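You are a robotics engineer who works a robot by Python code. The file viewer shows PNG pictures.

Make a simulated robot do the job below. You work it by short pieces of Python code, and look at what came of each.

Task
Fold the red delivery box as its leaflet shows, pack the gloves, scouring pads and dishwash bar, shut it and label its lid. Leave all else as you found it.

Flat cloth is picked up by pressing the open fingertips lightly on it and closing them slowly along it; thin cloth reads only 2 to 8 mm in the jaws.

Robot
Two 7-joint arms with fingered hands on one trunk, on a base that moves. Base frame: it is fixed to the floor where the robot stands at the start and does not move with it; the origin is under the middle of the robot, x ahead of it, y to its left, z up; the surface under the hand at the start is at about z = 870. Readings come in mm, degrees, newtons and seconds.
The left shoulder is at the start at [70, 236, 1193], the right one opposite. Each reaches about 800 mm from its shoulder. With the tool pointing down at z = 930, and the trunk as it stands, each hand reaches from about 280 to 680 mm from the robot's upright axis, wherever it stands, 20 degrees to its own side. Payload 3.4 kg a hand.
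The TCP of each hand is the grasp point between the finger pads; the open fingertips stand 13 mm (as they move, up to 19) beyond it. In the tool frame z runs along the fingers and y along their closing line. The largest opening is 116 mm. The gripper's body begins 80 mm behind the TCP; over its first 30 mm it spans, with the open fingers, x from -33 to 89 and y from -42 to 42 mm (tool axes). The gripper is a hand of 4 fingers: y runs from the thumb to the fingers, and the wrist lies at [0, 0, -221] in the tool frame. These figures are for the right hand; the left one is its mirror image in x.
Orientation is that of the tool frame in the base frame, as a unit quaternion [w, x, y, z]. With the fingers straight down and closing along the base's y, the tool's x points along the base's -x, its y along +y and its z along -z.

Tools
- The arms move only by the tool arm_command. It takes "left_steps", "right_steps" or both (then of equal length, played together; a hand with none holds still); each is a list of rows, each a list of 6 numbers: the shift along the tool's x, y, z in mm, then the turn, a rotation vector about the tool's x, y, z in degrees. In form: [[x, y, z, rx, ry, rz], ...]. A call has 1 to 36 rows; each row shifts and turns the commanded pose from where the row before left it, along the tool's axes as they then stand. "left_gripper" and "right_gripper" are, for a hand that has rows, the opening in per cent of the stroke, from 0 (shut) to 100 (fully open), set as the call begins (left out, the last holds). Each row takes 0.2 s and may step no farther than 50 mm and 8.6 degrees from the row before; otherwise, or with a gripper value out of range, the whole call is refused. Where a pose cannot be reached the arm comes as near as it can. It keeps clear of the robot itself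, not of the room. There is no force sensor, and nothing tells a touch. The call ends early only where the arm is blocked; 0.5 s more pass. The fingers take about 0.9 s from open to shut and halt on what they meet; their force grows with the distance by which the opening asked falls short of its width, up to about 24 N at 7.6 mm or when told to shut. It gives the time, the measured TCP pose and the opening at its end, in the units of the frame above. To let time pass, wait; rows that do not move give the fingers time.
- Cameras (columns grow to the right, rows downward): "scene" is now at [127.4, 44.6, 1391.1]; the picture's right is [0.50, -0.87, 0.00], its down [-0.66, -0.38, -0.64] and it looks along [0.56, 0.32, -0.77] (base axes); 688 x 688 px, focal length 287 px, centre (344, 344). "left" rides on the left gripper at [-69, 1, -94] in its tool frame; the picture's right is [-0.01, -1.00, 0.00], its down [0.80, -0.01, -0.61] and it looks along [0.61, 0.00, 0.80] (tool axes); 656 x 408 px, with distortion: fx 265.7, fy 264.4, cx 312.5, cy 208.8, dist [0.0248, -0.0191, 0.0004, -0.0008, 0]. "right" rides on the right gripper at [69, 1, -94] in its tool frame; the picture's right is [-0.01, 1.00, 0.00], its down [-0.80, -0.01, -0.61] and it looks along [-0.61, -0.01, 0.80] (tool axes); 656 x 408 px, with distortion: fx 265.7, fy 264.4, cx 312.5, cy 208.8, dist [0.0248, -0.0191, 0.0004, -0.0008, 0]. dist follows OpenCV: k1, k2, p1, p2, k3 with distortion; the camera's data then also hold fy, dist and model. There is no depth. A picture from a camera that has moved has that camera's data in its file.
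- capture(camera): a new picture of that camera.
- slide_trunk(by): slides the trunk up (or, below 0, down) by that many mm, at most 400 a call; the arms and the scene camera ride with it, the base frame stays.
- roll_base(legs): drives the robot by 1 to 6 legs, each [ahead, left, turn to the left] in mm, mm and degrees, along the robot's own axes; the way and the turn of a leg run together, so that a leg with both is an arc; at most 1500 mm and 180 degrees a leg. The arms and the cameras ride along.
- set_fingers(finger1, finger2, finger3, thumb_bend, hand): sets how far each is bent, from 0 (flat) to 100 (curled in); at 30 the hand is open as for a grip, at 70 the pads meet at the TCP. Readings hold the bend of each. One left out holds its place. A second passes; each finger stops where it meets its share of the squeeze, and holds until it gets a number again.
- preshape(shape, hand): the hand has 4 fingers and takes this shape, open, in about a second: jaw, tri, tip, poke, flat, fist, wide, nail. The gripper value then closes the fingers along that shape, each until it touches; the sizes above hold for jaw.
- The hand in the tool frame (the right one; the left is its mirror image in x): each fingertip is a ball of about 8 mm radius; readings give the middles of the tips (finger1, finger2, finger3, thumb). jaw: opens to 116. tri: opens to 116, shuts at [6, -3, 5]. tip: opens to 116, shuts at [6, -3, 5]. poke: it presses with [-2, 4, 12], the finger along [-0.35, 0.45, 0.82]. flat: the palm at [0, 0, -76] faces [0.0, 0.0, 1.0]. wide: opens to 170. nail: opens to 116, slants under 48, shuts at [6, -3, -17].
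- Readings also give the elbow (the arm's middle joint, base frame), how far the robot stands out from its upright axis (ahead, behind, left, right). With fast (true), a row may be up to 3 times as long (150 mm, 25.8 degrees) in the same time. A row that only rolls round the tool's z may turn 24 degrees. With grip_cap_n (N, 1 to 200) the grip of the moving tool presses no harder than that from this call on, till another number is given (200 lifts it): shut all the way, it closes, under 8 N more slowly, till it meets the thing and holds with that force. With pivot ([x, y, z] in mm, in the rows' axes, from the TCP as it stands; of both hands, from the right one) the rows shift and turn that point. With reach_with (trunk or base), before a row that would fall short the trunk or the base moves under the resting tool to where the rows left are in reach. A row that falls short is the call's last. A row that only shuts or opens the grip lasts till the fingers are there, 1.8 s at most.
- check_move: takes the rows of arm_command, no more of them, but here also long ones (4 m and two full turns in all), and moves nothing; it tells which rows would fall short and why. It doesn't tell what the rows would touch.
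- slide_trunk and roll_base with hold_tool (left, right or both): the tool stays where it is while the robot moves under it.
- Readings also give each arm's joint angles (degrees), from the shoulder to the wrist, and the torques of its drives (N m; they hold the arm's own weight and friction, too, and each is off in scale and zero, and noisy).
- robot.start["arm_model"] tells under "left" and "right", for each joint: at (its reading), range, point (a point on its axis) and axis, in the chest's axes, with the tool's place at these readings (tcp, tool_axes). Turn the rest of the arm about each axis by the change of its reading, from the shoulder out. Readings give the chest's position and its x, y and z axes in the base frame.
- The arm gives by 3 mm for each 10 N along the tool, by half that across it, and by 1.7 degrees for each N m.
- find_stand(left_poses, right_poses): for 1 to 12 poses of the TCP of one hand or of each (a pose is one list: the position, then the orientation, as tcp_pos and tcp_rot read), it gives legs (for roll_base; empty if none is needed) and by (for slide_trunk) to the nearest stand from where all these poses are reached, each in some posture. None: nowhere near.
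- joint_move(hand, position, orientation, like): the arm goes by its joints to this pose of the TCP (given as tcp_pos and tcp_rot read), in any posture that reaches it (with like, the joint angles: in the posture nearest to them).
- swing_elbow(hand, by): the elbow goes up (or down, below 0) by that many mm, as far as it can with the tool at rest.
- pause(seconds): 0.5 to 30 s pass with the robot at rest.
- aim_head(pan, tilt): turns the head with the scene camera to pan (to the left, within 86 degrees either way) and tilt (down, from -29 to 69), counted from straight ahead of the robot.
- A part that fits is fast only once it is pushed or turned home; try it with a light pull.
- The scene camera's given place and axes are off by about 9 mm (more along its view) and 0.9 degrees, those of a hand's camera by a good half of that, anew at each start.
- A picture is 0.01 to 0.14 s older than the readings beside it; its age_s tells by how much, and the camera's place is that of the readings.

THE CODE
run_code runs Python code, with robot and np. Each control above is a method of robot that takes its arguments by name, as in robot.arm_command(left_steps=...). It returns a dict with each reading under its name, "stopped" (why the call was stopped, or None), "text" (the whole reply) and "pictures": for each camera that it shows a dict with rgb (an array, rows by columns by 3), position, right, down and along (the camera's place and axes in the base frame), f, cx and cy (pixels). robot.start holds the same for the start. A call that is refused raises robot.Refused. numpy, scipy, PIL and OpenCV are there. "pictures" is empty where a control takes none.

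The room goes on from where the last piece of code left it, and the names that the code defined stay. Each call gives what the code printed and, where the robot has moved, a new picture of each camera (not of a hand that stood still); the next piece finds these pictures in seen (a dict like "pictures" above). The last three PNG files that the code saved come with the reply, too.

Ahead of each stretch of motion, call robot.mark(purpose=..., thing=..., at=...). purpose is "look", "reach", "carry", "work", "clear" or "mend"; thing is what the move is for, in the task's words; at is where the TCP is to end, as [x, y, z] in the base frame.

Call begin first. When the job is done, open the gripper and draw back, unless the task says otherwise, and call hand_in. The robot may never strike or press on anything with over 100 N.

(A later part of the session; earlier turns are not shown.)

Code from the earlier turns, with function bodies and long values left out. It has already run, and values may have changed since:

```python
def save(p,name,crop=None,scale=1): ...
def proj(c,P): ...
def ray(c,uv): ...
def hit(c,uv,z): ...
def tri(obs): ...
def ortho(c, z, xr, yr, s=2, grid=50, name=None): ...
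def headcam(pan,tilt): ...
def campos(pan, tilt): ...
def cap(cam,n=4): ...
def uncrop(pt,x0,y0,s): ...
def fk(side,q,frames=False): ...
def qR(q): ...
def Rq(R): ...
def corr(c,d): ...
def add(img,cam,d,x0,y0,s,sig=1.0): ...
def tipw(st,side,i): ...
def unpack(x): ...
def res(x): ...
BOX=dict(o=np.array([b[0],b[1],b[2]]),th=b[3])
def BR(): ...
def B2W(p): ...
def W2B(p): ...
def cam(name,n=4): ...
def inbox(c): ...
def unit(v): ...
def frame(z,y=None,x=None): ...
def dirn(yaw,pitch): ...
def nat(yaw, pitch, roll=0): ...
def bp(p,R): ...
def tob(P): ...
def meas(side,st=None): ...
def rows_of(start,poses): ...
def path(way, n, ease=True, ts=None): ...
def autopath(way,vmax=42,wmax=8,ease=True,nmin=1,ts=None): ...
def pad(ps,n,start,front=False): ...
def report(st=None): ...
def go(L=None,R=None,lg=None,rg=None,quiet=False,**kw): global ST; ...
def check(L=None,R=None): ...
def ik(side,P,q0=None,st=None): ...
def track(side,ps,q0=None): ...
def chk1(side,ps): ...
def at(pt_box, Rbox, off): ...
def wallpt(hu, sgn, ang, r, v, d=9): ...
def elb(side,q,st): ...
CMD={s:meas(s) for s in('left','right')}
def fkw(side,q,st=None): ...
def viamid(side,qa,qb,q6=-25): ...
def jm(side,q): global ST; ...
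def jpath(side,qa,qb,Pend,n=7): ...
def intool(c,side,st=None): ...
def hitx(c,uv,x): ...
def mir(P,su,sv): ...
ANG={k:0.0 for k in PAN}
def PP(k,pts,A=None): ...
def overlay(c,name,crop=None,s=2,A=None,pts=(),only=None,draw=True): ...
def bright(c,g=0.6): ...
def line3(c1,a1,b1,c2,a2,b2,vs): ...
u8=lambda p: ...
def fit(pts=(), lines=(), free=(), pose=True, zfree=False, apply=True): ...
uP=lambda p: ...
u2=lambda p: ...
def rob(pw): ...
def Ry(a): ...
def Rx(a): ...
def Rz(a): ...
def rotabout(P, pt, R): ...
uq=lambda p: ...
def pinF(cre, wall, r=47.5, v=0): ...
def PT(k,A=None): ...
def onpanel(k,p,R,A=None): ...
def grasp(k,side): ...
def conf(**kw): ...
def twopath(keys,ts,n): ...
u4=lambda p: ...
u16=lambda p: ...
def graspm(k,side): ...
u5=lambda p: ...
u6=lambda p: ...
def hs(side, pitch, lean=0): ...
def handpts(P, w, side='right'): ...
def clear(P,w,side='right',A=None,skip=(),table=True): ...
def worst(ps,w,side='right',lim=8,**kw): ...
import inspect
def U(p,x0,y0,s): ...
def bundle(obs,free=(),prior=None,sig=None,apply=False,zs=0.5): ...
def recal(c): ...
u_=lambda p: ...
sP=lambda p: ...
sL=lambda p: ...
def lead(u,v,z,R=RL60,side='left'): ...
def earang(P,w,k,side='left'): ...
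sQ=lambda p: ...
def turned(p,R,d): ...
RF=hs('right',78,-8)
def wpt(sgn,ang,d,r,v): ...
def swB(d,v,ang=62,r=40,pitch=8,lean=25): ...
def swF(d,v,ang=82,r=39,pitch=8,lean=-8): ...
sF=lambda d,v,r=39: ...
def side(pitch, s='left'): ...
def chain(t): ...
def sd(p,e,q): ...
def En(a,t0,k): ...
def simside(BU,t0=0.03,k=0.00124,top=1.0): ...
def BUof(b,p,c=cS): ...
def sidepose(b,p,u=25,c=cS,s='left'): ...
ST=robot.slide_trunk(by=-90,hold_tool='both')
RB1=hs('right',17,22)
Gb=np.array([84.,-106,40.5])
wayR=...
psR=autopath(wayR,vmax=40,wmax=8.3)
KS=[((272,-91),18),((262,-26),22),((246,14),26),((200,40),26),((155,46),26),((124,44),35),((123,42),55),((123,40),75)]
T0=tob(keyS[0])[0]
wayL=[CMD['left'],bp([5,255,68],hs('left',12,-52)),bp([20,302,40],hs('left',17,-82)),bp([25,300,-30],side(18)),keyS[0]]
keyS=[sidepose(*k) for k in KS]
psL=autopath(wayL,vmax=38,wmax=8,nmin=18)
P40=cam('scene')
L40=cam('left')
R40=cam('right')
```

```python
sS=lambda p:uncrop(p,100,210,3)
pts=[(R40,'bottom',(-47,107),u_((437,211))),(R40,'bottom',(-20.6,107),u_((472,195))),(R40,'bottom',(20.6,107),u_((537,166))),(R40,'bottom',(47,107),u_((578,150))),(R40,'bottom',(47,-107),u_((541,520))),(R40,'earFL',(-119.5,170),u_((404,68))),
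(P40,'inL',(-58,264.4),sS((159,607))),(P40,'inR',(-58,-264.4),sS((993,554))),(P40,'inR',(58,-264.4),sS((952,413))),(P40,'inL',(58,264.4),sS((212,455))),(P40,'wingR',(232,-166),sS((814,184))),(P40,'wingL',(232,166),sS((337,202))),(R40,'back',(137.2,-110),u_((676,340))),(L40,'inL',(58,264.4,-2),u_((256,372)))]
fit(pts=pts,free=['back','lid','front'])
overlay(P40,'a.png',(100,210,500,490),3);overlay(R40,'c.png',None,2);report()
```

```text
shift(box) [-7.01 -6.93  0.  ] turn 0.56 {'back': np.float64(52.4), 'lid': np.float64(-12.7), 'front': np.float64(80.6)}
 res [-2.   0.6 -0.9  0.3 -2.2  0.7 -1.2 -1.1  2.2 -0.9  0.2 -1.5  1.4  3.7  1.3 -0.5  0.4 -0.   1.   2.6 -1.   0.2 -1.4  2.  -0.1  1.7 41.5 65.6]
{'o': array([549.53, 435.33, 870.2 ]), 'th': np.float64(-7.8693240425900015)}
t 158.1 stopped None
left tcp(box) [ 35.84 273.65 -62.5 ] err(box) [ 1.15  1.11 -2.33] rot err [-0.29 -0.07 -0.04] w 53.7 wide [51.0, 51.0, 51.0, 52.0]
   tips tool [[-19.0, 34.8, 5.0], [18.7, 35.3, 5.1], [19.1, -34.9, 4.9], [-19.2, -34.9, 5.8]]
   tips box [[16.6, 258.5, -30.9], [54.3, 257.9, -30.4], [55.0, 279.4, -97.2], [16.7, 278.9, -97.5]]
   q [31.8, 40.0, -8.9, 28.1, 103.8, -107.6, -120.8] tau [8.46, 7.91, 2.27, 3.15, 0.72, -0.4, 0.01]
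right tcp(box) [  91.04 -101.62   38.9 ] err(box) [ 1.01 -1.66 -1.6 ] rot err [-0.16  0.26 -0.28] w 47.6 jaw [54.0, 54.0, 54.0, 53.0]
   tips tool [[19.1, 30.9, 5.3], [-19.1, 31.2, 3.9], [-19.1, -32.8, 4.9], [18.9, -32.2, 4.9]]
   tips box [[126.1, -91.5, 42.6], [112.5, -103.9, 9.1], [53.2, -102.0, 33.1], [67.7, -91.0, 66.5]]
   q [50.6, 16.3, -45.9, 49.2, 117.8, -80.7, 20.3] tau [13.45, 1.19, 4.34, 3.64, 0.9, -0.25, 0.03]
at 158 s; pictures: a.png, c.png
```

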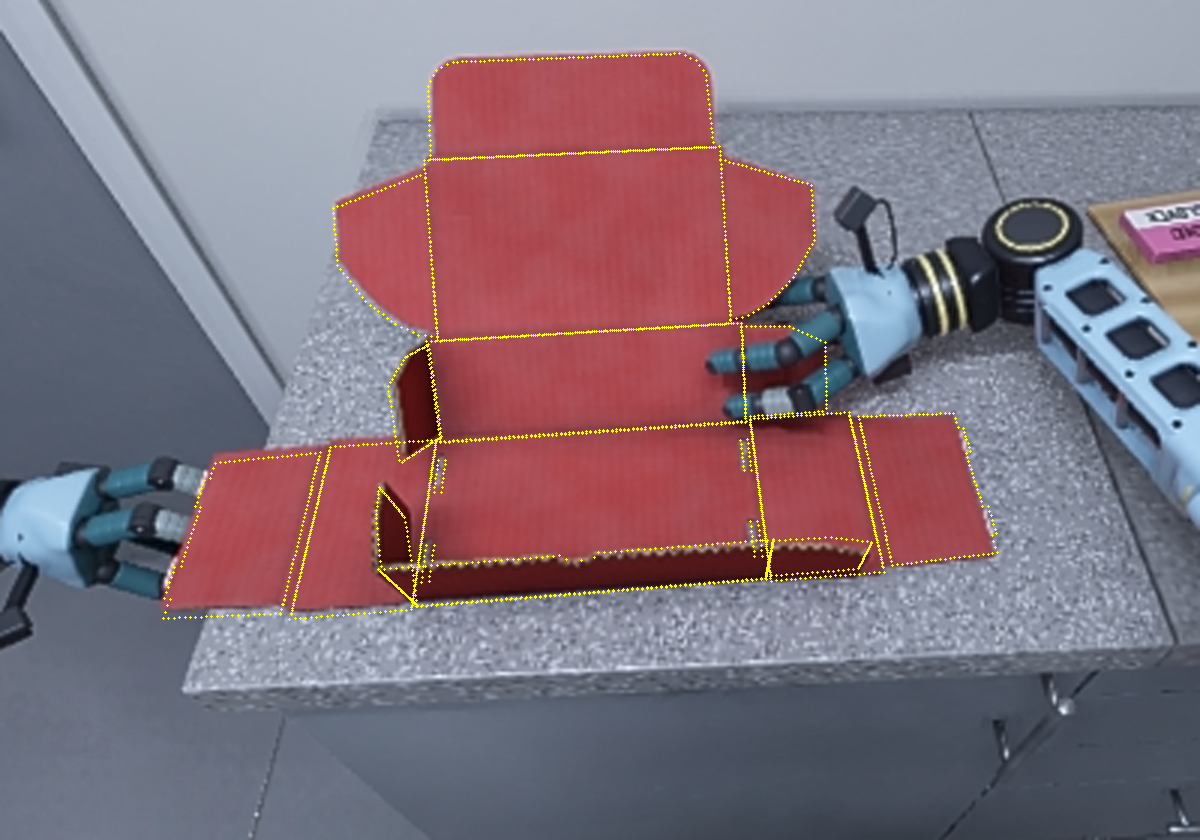

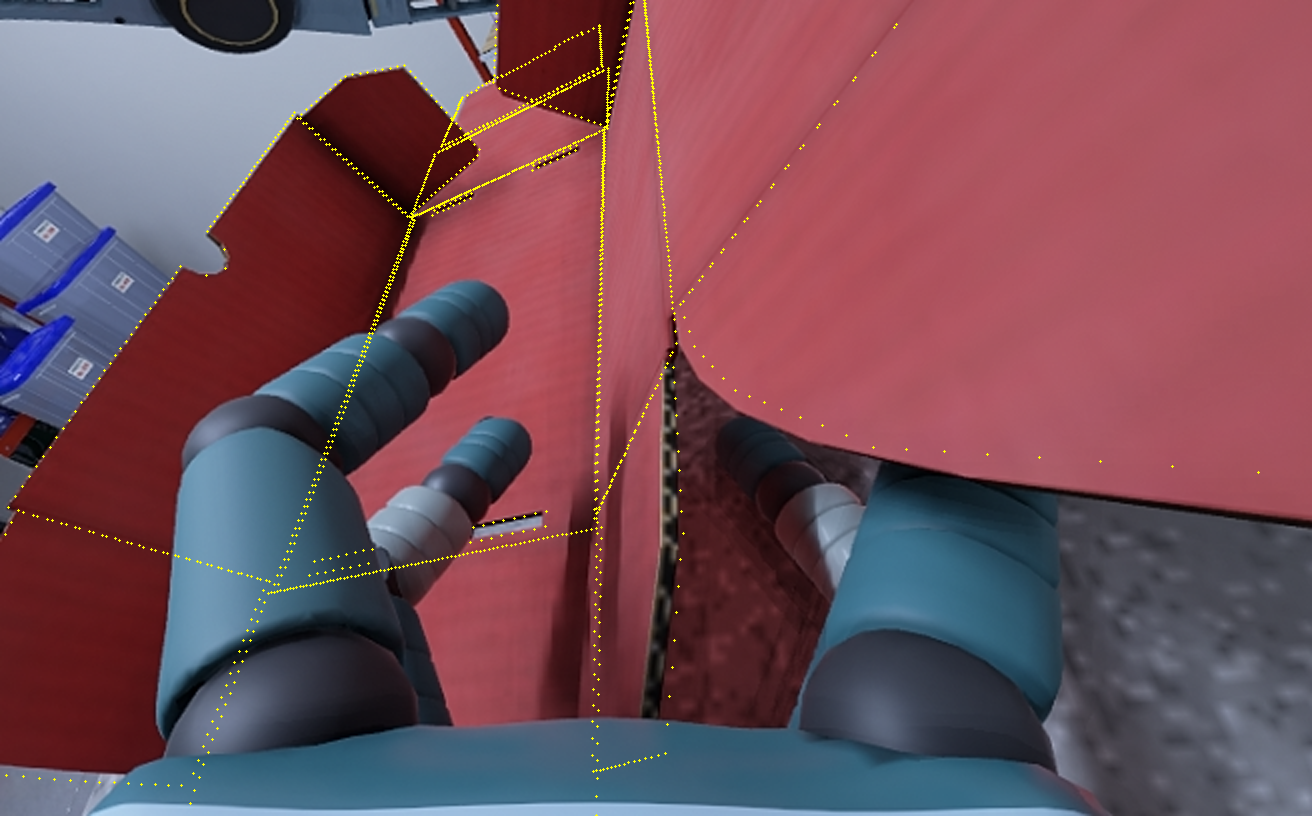

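```python
BOX['o']=BOX['o']+BR()@np.array([2.5,2.5,0]);BOX['th']-=0.5
robot.mark(purpose='work',thing='back wall of the red delivery box',at=B2W([57,-104,44]).tolist())
go(R=[CMD['right']],rg=0,quiet=True)
def wallfromtips(s='right'):
    T=np.array([W2B(tipw(ST,s,i)) for i in range(4)]);a,b=(T[0]+T[3])/2,(T[1]+T[2])/2
    if a[2]<b[2]:a,b=b,a
    ang=np.degrees(np.arctan2(a[2]-b[2],a[0]-b[0]));return ang,b[0]-(b[2]+1)/np.tan(np.radians(ang)),a,b
print(wallfromtips())
PR=tob(CMD['right']);H2=np.array([62.,0,-1])
go(R=[bp(*rotabout(PR,H2,Ry(-a))) for a in(4,11,18.5,26,31,33.5)])
print(wallfromtips())
ANG.update(back=87,lid=-14)
P41=cam('scene');R41=cam('right')
overlay(P41,'a.png',(100,210,500,490),3);overlay(R41,'c.png',None,2)
```

```text
(np.float64(62.704377224264206), np.float64(68.65633987421212), array([ 98.12, -93.06,  56.1 ]), array([  81.43, -105.26,   23.75]))
t 162.2 stopped None
left tcp(box) [ 30.77 271.41 -62.4 ] err(box) [ 0.94  1.09 -2.23] rot err [-0.29 -0.08 -0.04] w 53.7 wide [51.0, 51.0, 51.0, 52.0]
   tips tool [[-19.0, 34.8, 5.0], [18.7, 35.3, 5.1], [19.1, -34.9, 4.9], [-19.2, -34.9, 5.8]]
   tips box [[11.7, 256.1, -30.8], [49.4, 255.8, -30.3], [49.9, 277.3, -97.1], [11.6, 276.5, -97.4]]
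   q [32.0, 40.0, -9.0, 27.9, 103.8, -107.6, -120.9] tau [8.43, 7.41, 2.33, 3.17, 0.77, -0.39, 0.03]
right tcp(box) [  61.56 -100.68   49.4 ] err(box) [0.43 1.01 1.21] rot err [ 0.09  0.39 -0.51] w 5.2 jaw [69.0, 71.0, 71.0, 76.0]
   tips tool [[19.4, 10.0, 4.3], [-19.1, 6.9, 0.0], [-19.3, -5.2, 3.3], [18.7, -1.8, 0.5]]
   tips box [[68.1, -91.0, 68.3], [71.8, -106.3, 32.8], [60.2, -103.1, 29.3], [56.4, -94.7, 66.5]]
   q [37.3, 27.7, -42.0, 78.5, 112.8, -64.6, 0.4] tau [9.55, 2.92, 4.18, 3.75, -0.04, -0.33, -0.4]
(np.float64(95.81362114604488), np.float64(69.24527257696587), array([ 62.28, -92.86,  67.39]), array([  65.98, -104.72,   31.07]))
at 162 s; pictures: scene, right, a.png, c.png
```

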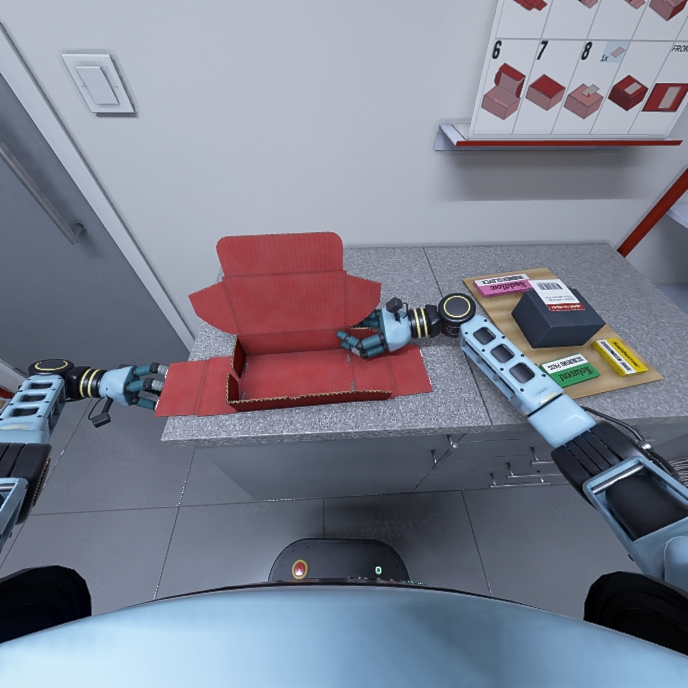

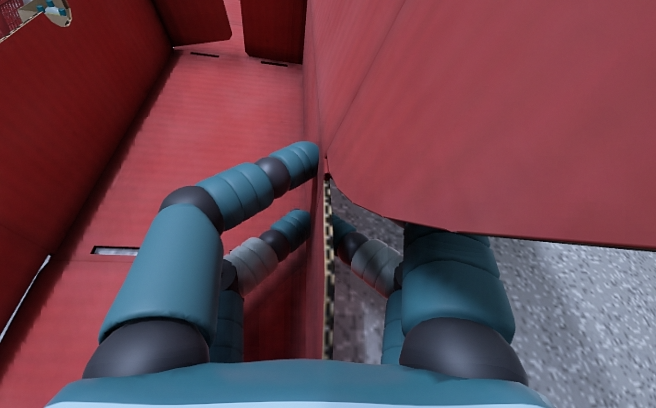

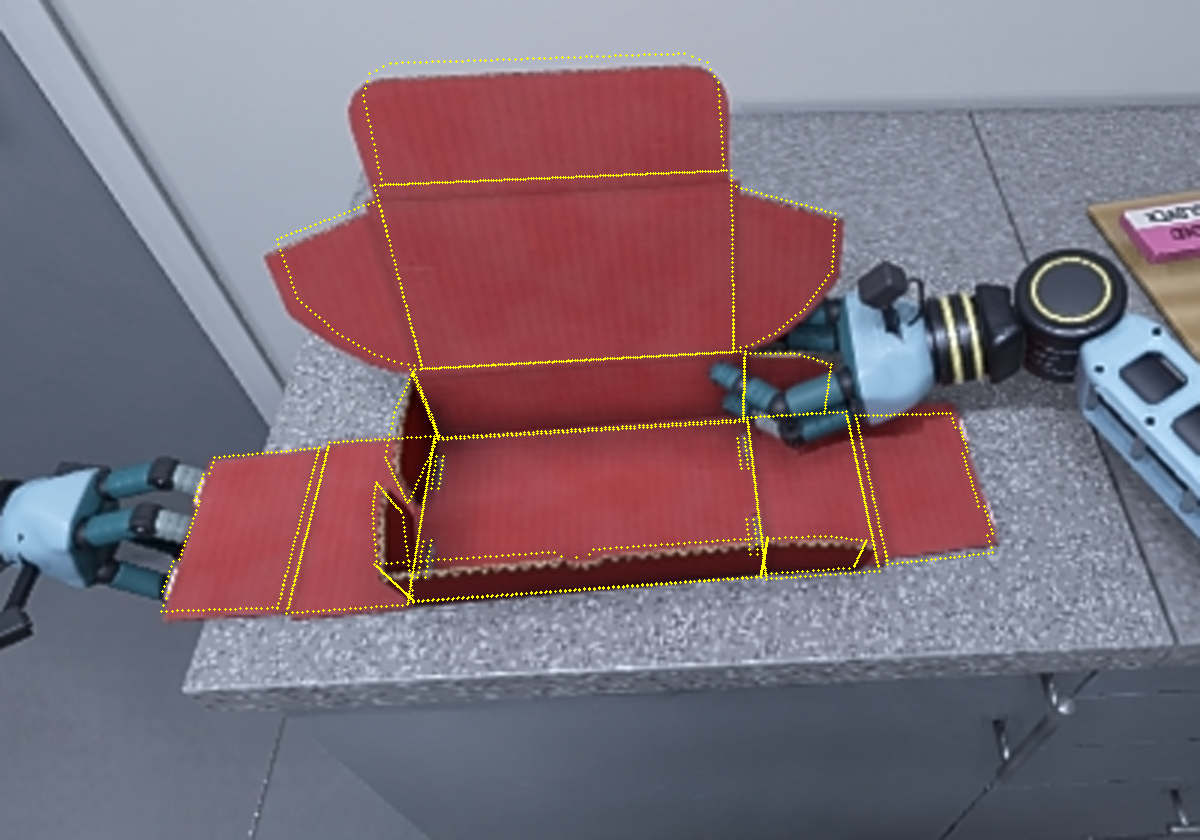

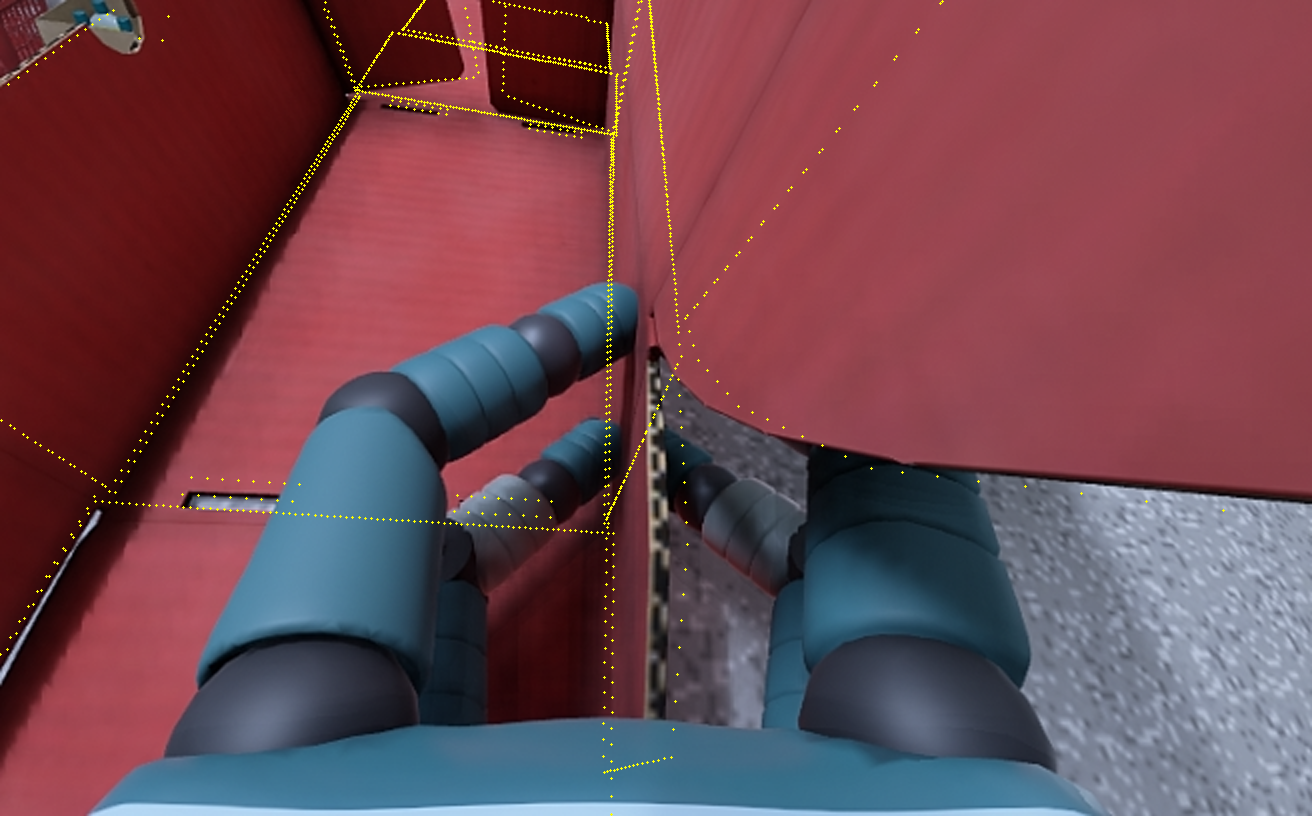

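```python
PR=tob(CMD['right']);H3=np.array([69.,0,2])
rr=[bp(*rotabout((PR[0]+[0,0,-4.5*k],PR[1]),H3+[0,0,-4.5*k],Ry(8*k))) for k in(.5,1)]
KS=[((272,-66),18),((260,-24),22),((249,14),26),((200,40),26)]
keyS=[sidepose(*k,u=25) for k in KS]
psL=autopath([CMD['left']]+keyS,vmax=24,wmax=6)
print(len(psL),[tob(P)[0].round() for P in psL],chk1('left',psL))
robot.mark(purpose='work',thing='left side wall of the red delivery box',at=psL[-1][0].tolist())
go(L=psL,R=rr)
print(wallfromtips())
ANG.update(outL=58,stripL=12,inL=11,earFL=88,earBL=88)
P42=cam('scene');L42=cam('left');R42=cam('right')
overlay(P42,'a.png',(100,210,500,490),3);overlay(L42,'b.png',None,2);overlay(R42,'c.png',None,2)
```

```text
10 [array([ 28., 270., -52.]), array([ 25., 267., -37.]), array([ 25., 262., -17.]), array([ 25., 255.,   2.]), array([ 25., 248.,  21.]), array([ 25., 242.,  41.]), array([ 25., 232.,  55.]), array([ 25., 215.,  65.]), array([ 25., 199.,  72.]), array([ 25., 189.,  74.])] every row is in reach
t 165.3 stopped None
left tcp(box) [ 26.07 188.64  72.4 ] err(box) [ 1.07 -0.51 -1.25] rot err [-0.09 -0.04 -0.13] w 53.7 wide [51.0, 51.0, 51.0, 52.0]
   tips tool [[-19.0, 34.8, 5.0], [19.1, 35.4, 4.3], [19.1, -34.9, 4.9], [-19.2, -34.9, 5.8]]
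   tips box [[7.0, 169.0, 101.5], [45.1, 169.3, 102.4], [45.2, 199.4, 38.9], [6.9, 198.7, 38.5]]
   q [10.0, 48.4, 3.1, 88.1, 111.9, -93.4, -79.3] tau [7.45, 7.3, 4.31, 3.57, 0.79, 0.13, -0.01]
right tcp(box) [  68.09 -100.42   46.1 ] err(box) [0.46 1.27 1.77] rot err [-0.26  0.2   0.04] w 4.8 jaw [69.0, 71.0, 71.0, 75.0]
   tips tool [[18.5, 9.8, 2.9], [-19.9, 6.8, 0.2], [-19.3, -5.2, 3.3], [18.8, -3.2, 1.7]]
   tips box [[76.9, -92.2, 63.4], [76.0, -106.1, 27.5], [64.0, -103.0, 26.4], [63.9, -93.2, 63.3]]
   q [40.6, 25.4, -43.2, 72.3, 113.9, -68.5, 5.4] tau [9.98, 2.13, 3.7, 2.69, -0.12, -0.08, -0.08]
(np.float64(89.37054061000421), np.float64(69.68880000315724), array([ 70.4 , -92.7 ,  63.39]), array([  70.  , -104.56,   26.94]))
at 165 s; pictures: scene, right, left, a.png, b.png, c.png
```

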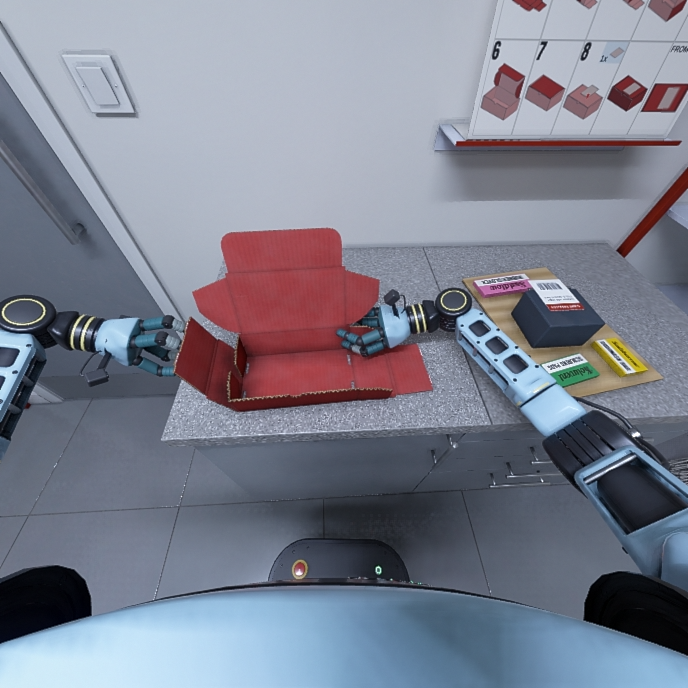

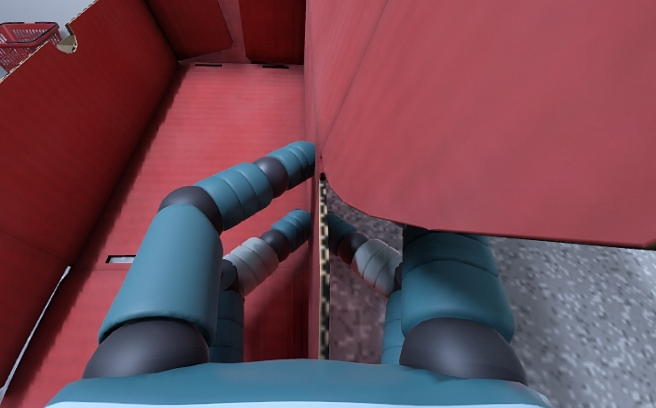

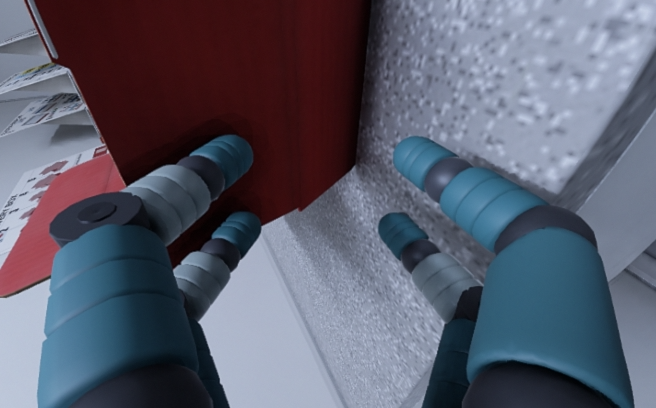

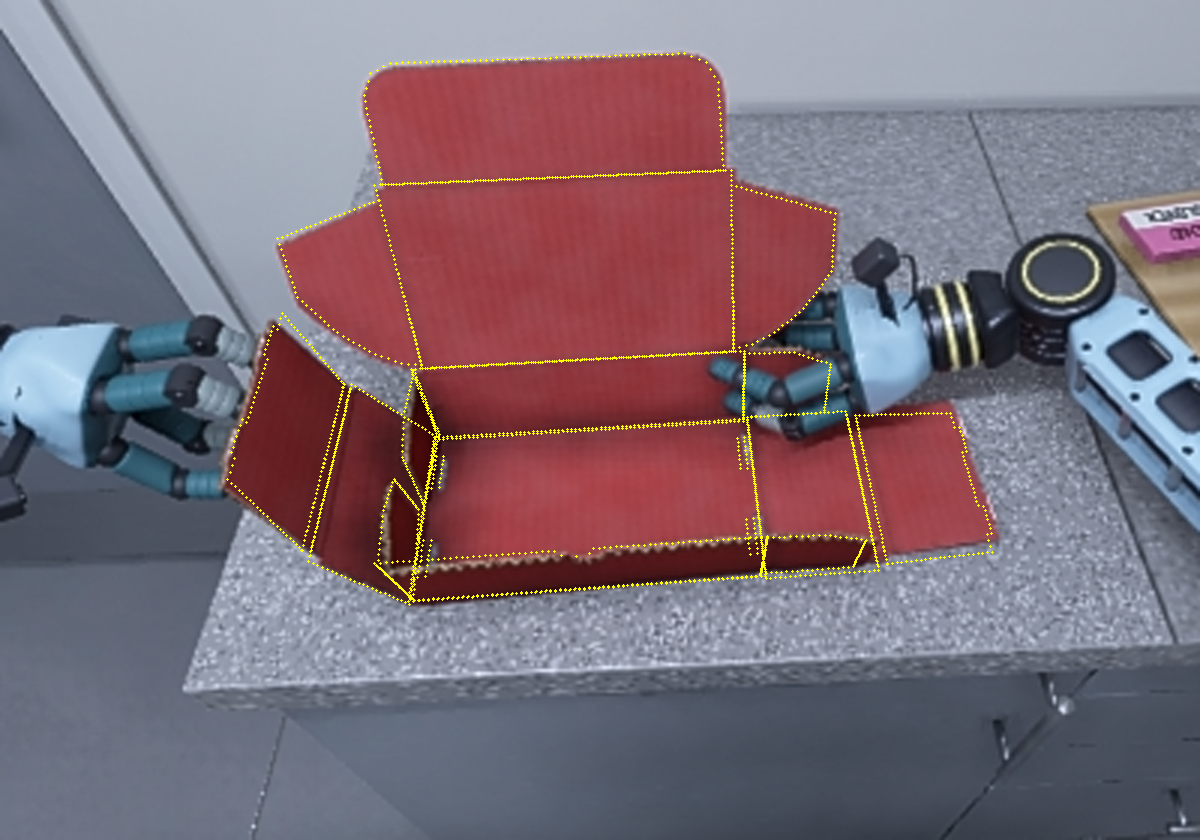

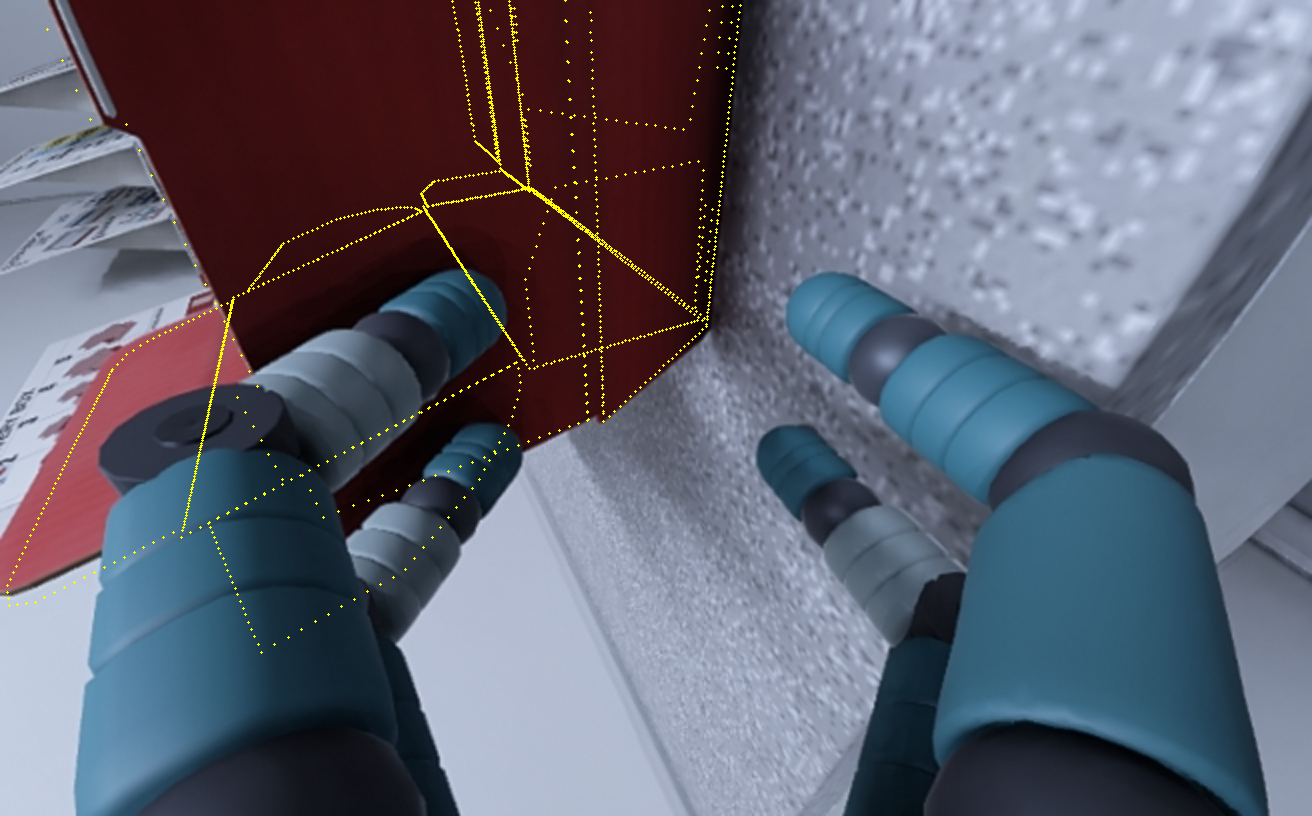

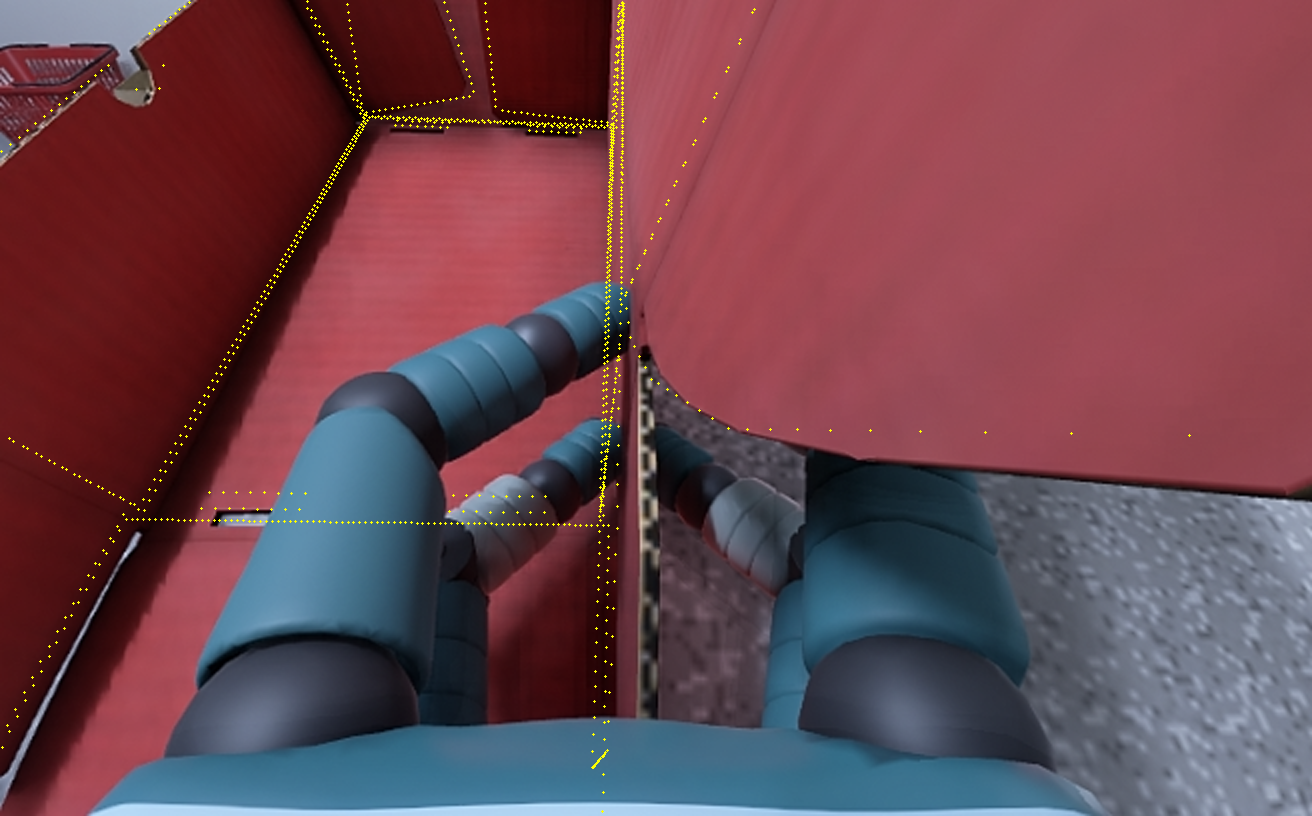

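```python
ob=[('right',R42,'bottom',(-47,107),u_((391,129))),('right',R42,'bottom',(-20.6,107),u_((443,131))),('right',R42,'bottom',(20.6,107),u_((526,133))),('right',R42,'bottom',(47,107),u_((581,135))),('right',R42,'bottom',(-47,-107),u_((214,519))),
('left',L42,'outL',(65.3,113.2,-2),u_((713,330))),('left',L42,'outL',(65.3,187,-2),u_((602,421))),
('scene',P42,'inR',(-58,-264.4),sS((998,540))),('scene',P42,'inR',(58,-264.4),sS((953,402))),('scene',P42,'outL',(-65.3,113.2,-2),sS((410,605))),('scene',P42,'inL',(58,264.4),sS((275,322))),('scene',P42,'inL',(-58,264.4),sS((226,484))),('right',R42,'back',(137.2,-110,-1),u_((645,350)))]
bundle(ob,free=['outL','inL','back'],sig={'scene':(2,.2),'right':(2,.2),'left':(2,.2)},apply=True);BOX['o'][2]=870.2
P42,L42,R42=map(recal,(P42,L42,R42));print(wallfromtips(),BOX);report()
overlay(P42,'a.png',(100,210,500,490),3);overlay(R42,'c.png',None,2)
```

```text
shift(box) [ 2.1  -2.8  -0.02] turn 1.49 {'outL': np.float64(60.6), 'inL': np.float64(0.8), 'back': np.float64(88.0)}
{'scene': array([ 0.9 , -3.08, -7.13,  0.2 ,  0.15, -0.67]), 'right': array([ 2.24,  2.5 , -0.87, -0.06, -0.69,  0.28]), 'left': array([-2.81,  1.72,  8.13, -0.12, -0.27,  0.48])}
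[ 0.1  0.1  0.7 -0.1  0.1  0.1 -1.5 -0.2 -0.   0.  -0.1 -0.   0.1 -0.  -0.1 -0.1 -0.5  0.4  2.1  0.4  0.1 -1.6 -0.2  0.1  0.  -0. ]
(np.float64(88.8873695118923), np.float64(64.69057442923105), array([ 65.94, -91.64,  63.39]), array([  65.23, -103.49,   26.94])) {'o': array([554.02, 434.39, 870.2 ]), 'th': np.float64(-6.883055954256269)}
t 165.3 stopped None
left tcp(box) [ 28.92 190.75  72.4 ] err(box) [ 1.05 -0.54 -1.25] rot err [-0.09 -0.04 -0.13] w 53.7 wide [51.0, 51.0, 51.0, 52.0]
   tips tool [[-19.0, 34.8, 5.0], [19.1, 35.4, 4.3], [19.1, -34.9, 4.9], [-19.2, -34.9, 5.8]]
   tips box [[9.4, 171.6, 101.5], [47.4, 170.9, 102.4], [48.3, 201.0, 38.9], [10.0, 201.3, 38.5]]
   q [10.0, 48.4, 3.1, 88.1, 111.9, -93.4, -79.3] tau [7.45, 7.3, 4.31, 3.57, 0.79, 0.13, -0.01]
right tcp(box) [ 63.43 -99.3   46.1 ] err(box) [0.49 1.25 1.77] rot err [-0.26  0.2   0.04] w 4.8 jaw [69.0, 71.0, 71.0, 75.0]
   tips tool [[18.5, 9.8, 2.9], [-19.9, 6.8, 0.2], [-19.3, -5.2, 3.3], [18.8, -3.2, 1.7]]
   tips box [[72.5, -91.3, 63.4], [71.2, -105.2, 27.5], [59.3, -101.8, 26.4], [59.4, -92.0, 63.3]]
   q [40.6, 25.4, -43.2, 72.3, 113.9, -68.5, 5.4] tau [9.98, 2.13, 3.7, 2.69, -0.12, -0.08, -0.08]
at 165 s; pictures: a.png, c.png
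```

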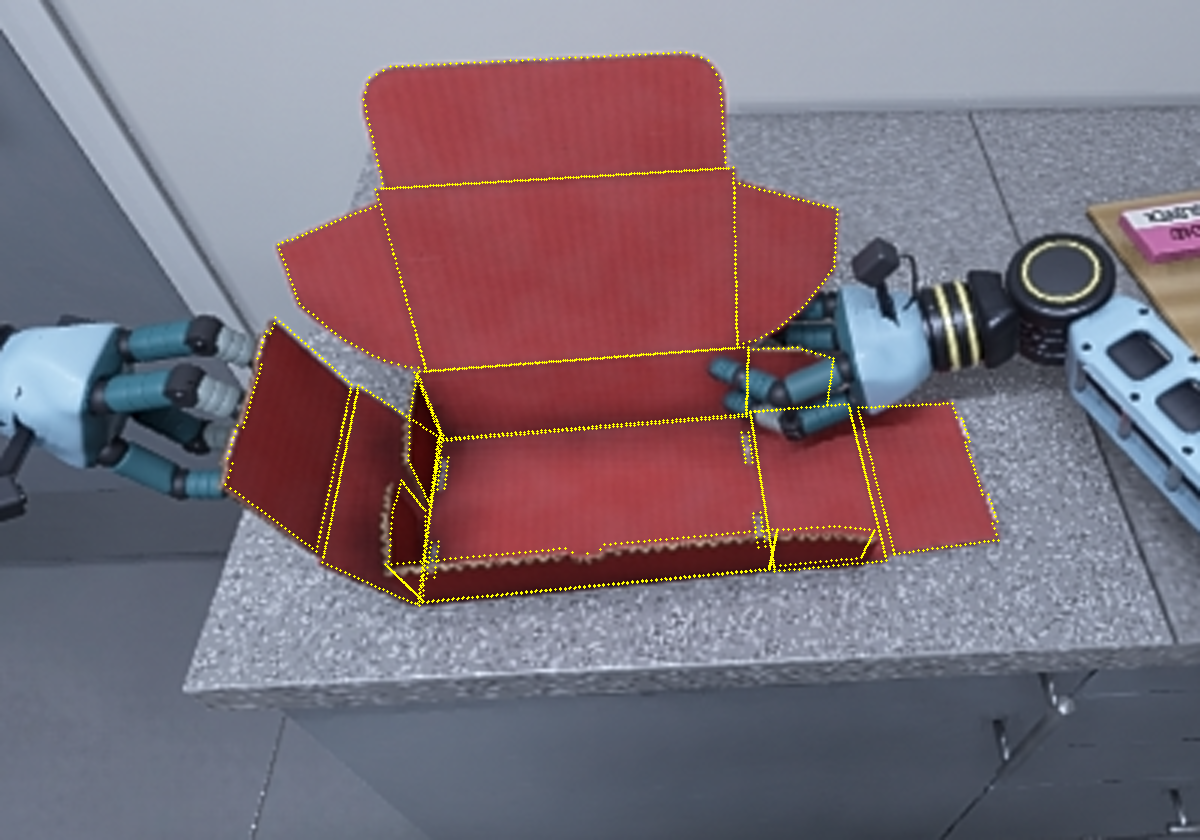

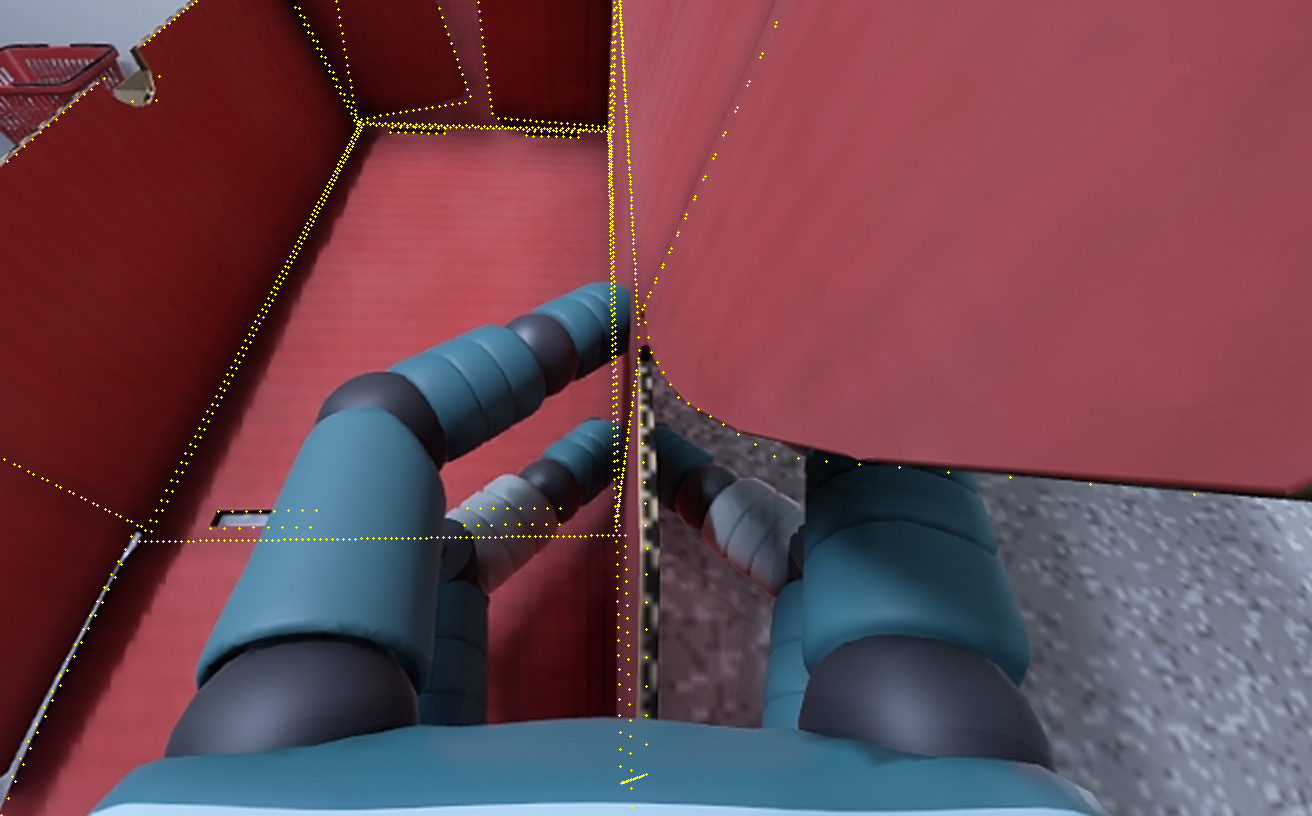

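```python
KS=[((158,46),26),((128,44),34),((124,42),55)]
keyS=[sidepose(*k,u=26) for k in KS]
psL=autopath([CMD['left']]+keyS,vmax=17,wmax=5.5)
ANG.update(outL=90,stripL=50,inL=45,earFL=90,earBL=90,back=88)
print(len(psL),chk1('left',psL));worst(psL,54,'left',lim=9,skip=('outL','stripL','inL'))
robot.mark(purpose='work',thing='left side wall and inner wall of the red delivery box',at=psL[-1][0].tolist())
go(L=psL)
print(wallfromtips())
P43=cam('scene');L43=cam('left');R43=cam('right')
overlay(P43,'a.png',(100,210,500,490),3);overlay(L43,'b.png',None,2);overlay(R43,'c.png',None,2)
```

```text
14 every row is in reach
0 [ 27. 184.  75.] {}
1 [ 27. 170.  78.] {}
2 [ 26. 154.  79.] {}
3 [ 26. 139.  79.] {}
4 [ 26. 124.  78.] {}
5 [ 26. 113.  76.] {}
6 [ 26. 109.  75.] {'earBL': 7}
7 [ 26. 106.  73.] {'earBL': 6}
8 [ 26. 103.  72.] {'earBL': 4}
9 [ 26. 101.  70.] {'earBL': 4}
10 [ 26. 100.  69.] {'earBL': 4}
11 [26. 99. 68.] {'earBL': 4}
12 [26. 98. 67.] {'earBL': 5}
13 [26. 98. 66.] {'earBL': 5}
t 168.7 stopped None
left tcp(box) [26.42 97.99 65.8 ] err(box) [ 0.42 -0.21 -0.37] rot err [-0.23 -0.05 -0.08] w 54.3 wide [51.0, 51.0, 51.0, 52.0]
   tips tool [[-18.2, 36.4, 5.4], [19.1, 35.4, 4.3], [19.1, -34.9, 4.9], [-19.2, -34.9, 5.8]]
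   tips box [[8.2, 65.2, 82.4], [45.5, 66.6, 82.7], [45.6, 123.6, 41.7], [7.3, 123.2, 40.9]]
   q [26.3, 48.7, -19.1, 109.0, 85.4, -89.8, -48.8] tau [7.44, 4.1, 3.6, 2.93, 0.27, 0.01, 0.01]
right tcp(box) [ 63.47 -99.6   46.1 ] err(box) [0.53 0.96 1.77] rot err [-0.14  0.19 -0.07] w 4.9 jaw [70.0, 71.0, 71.0, 74.0]
   tips tool [[18.9, 8.7, 2.3], [-19.8, 7.2, 0.1], [-19.3, -5.2, 3.3], [17.7, -3.8, 1.5]]
   tips box [[71.4, -92.1, 64.0], [71.6, -105.6, 27.6], [59.3, -102.0, 26.4], [58.9, -92.8, 62.3]]
   q [40.6, 25.4, -43.2, 72.3, 114.0, -68.6, 5.3] tau [9.88, 2.56, 3.49, 3.06, -0.18, -0.11, -0.01]
(np.float64(90.50944655153747), np.float64(65.70922841321809), array([ 65.14, -92.44,  63.14]), array([  65.46, -103.79,   27.01]))
at 169 s; pictures: scene, left, a.png, b.png, c.png
```

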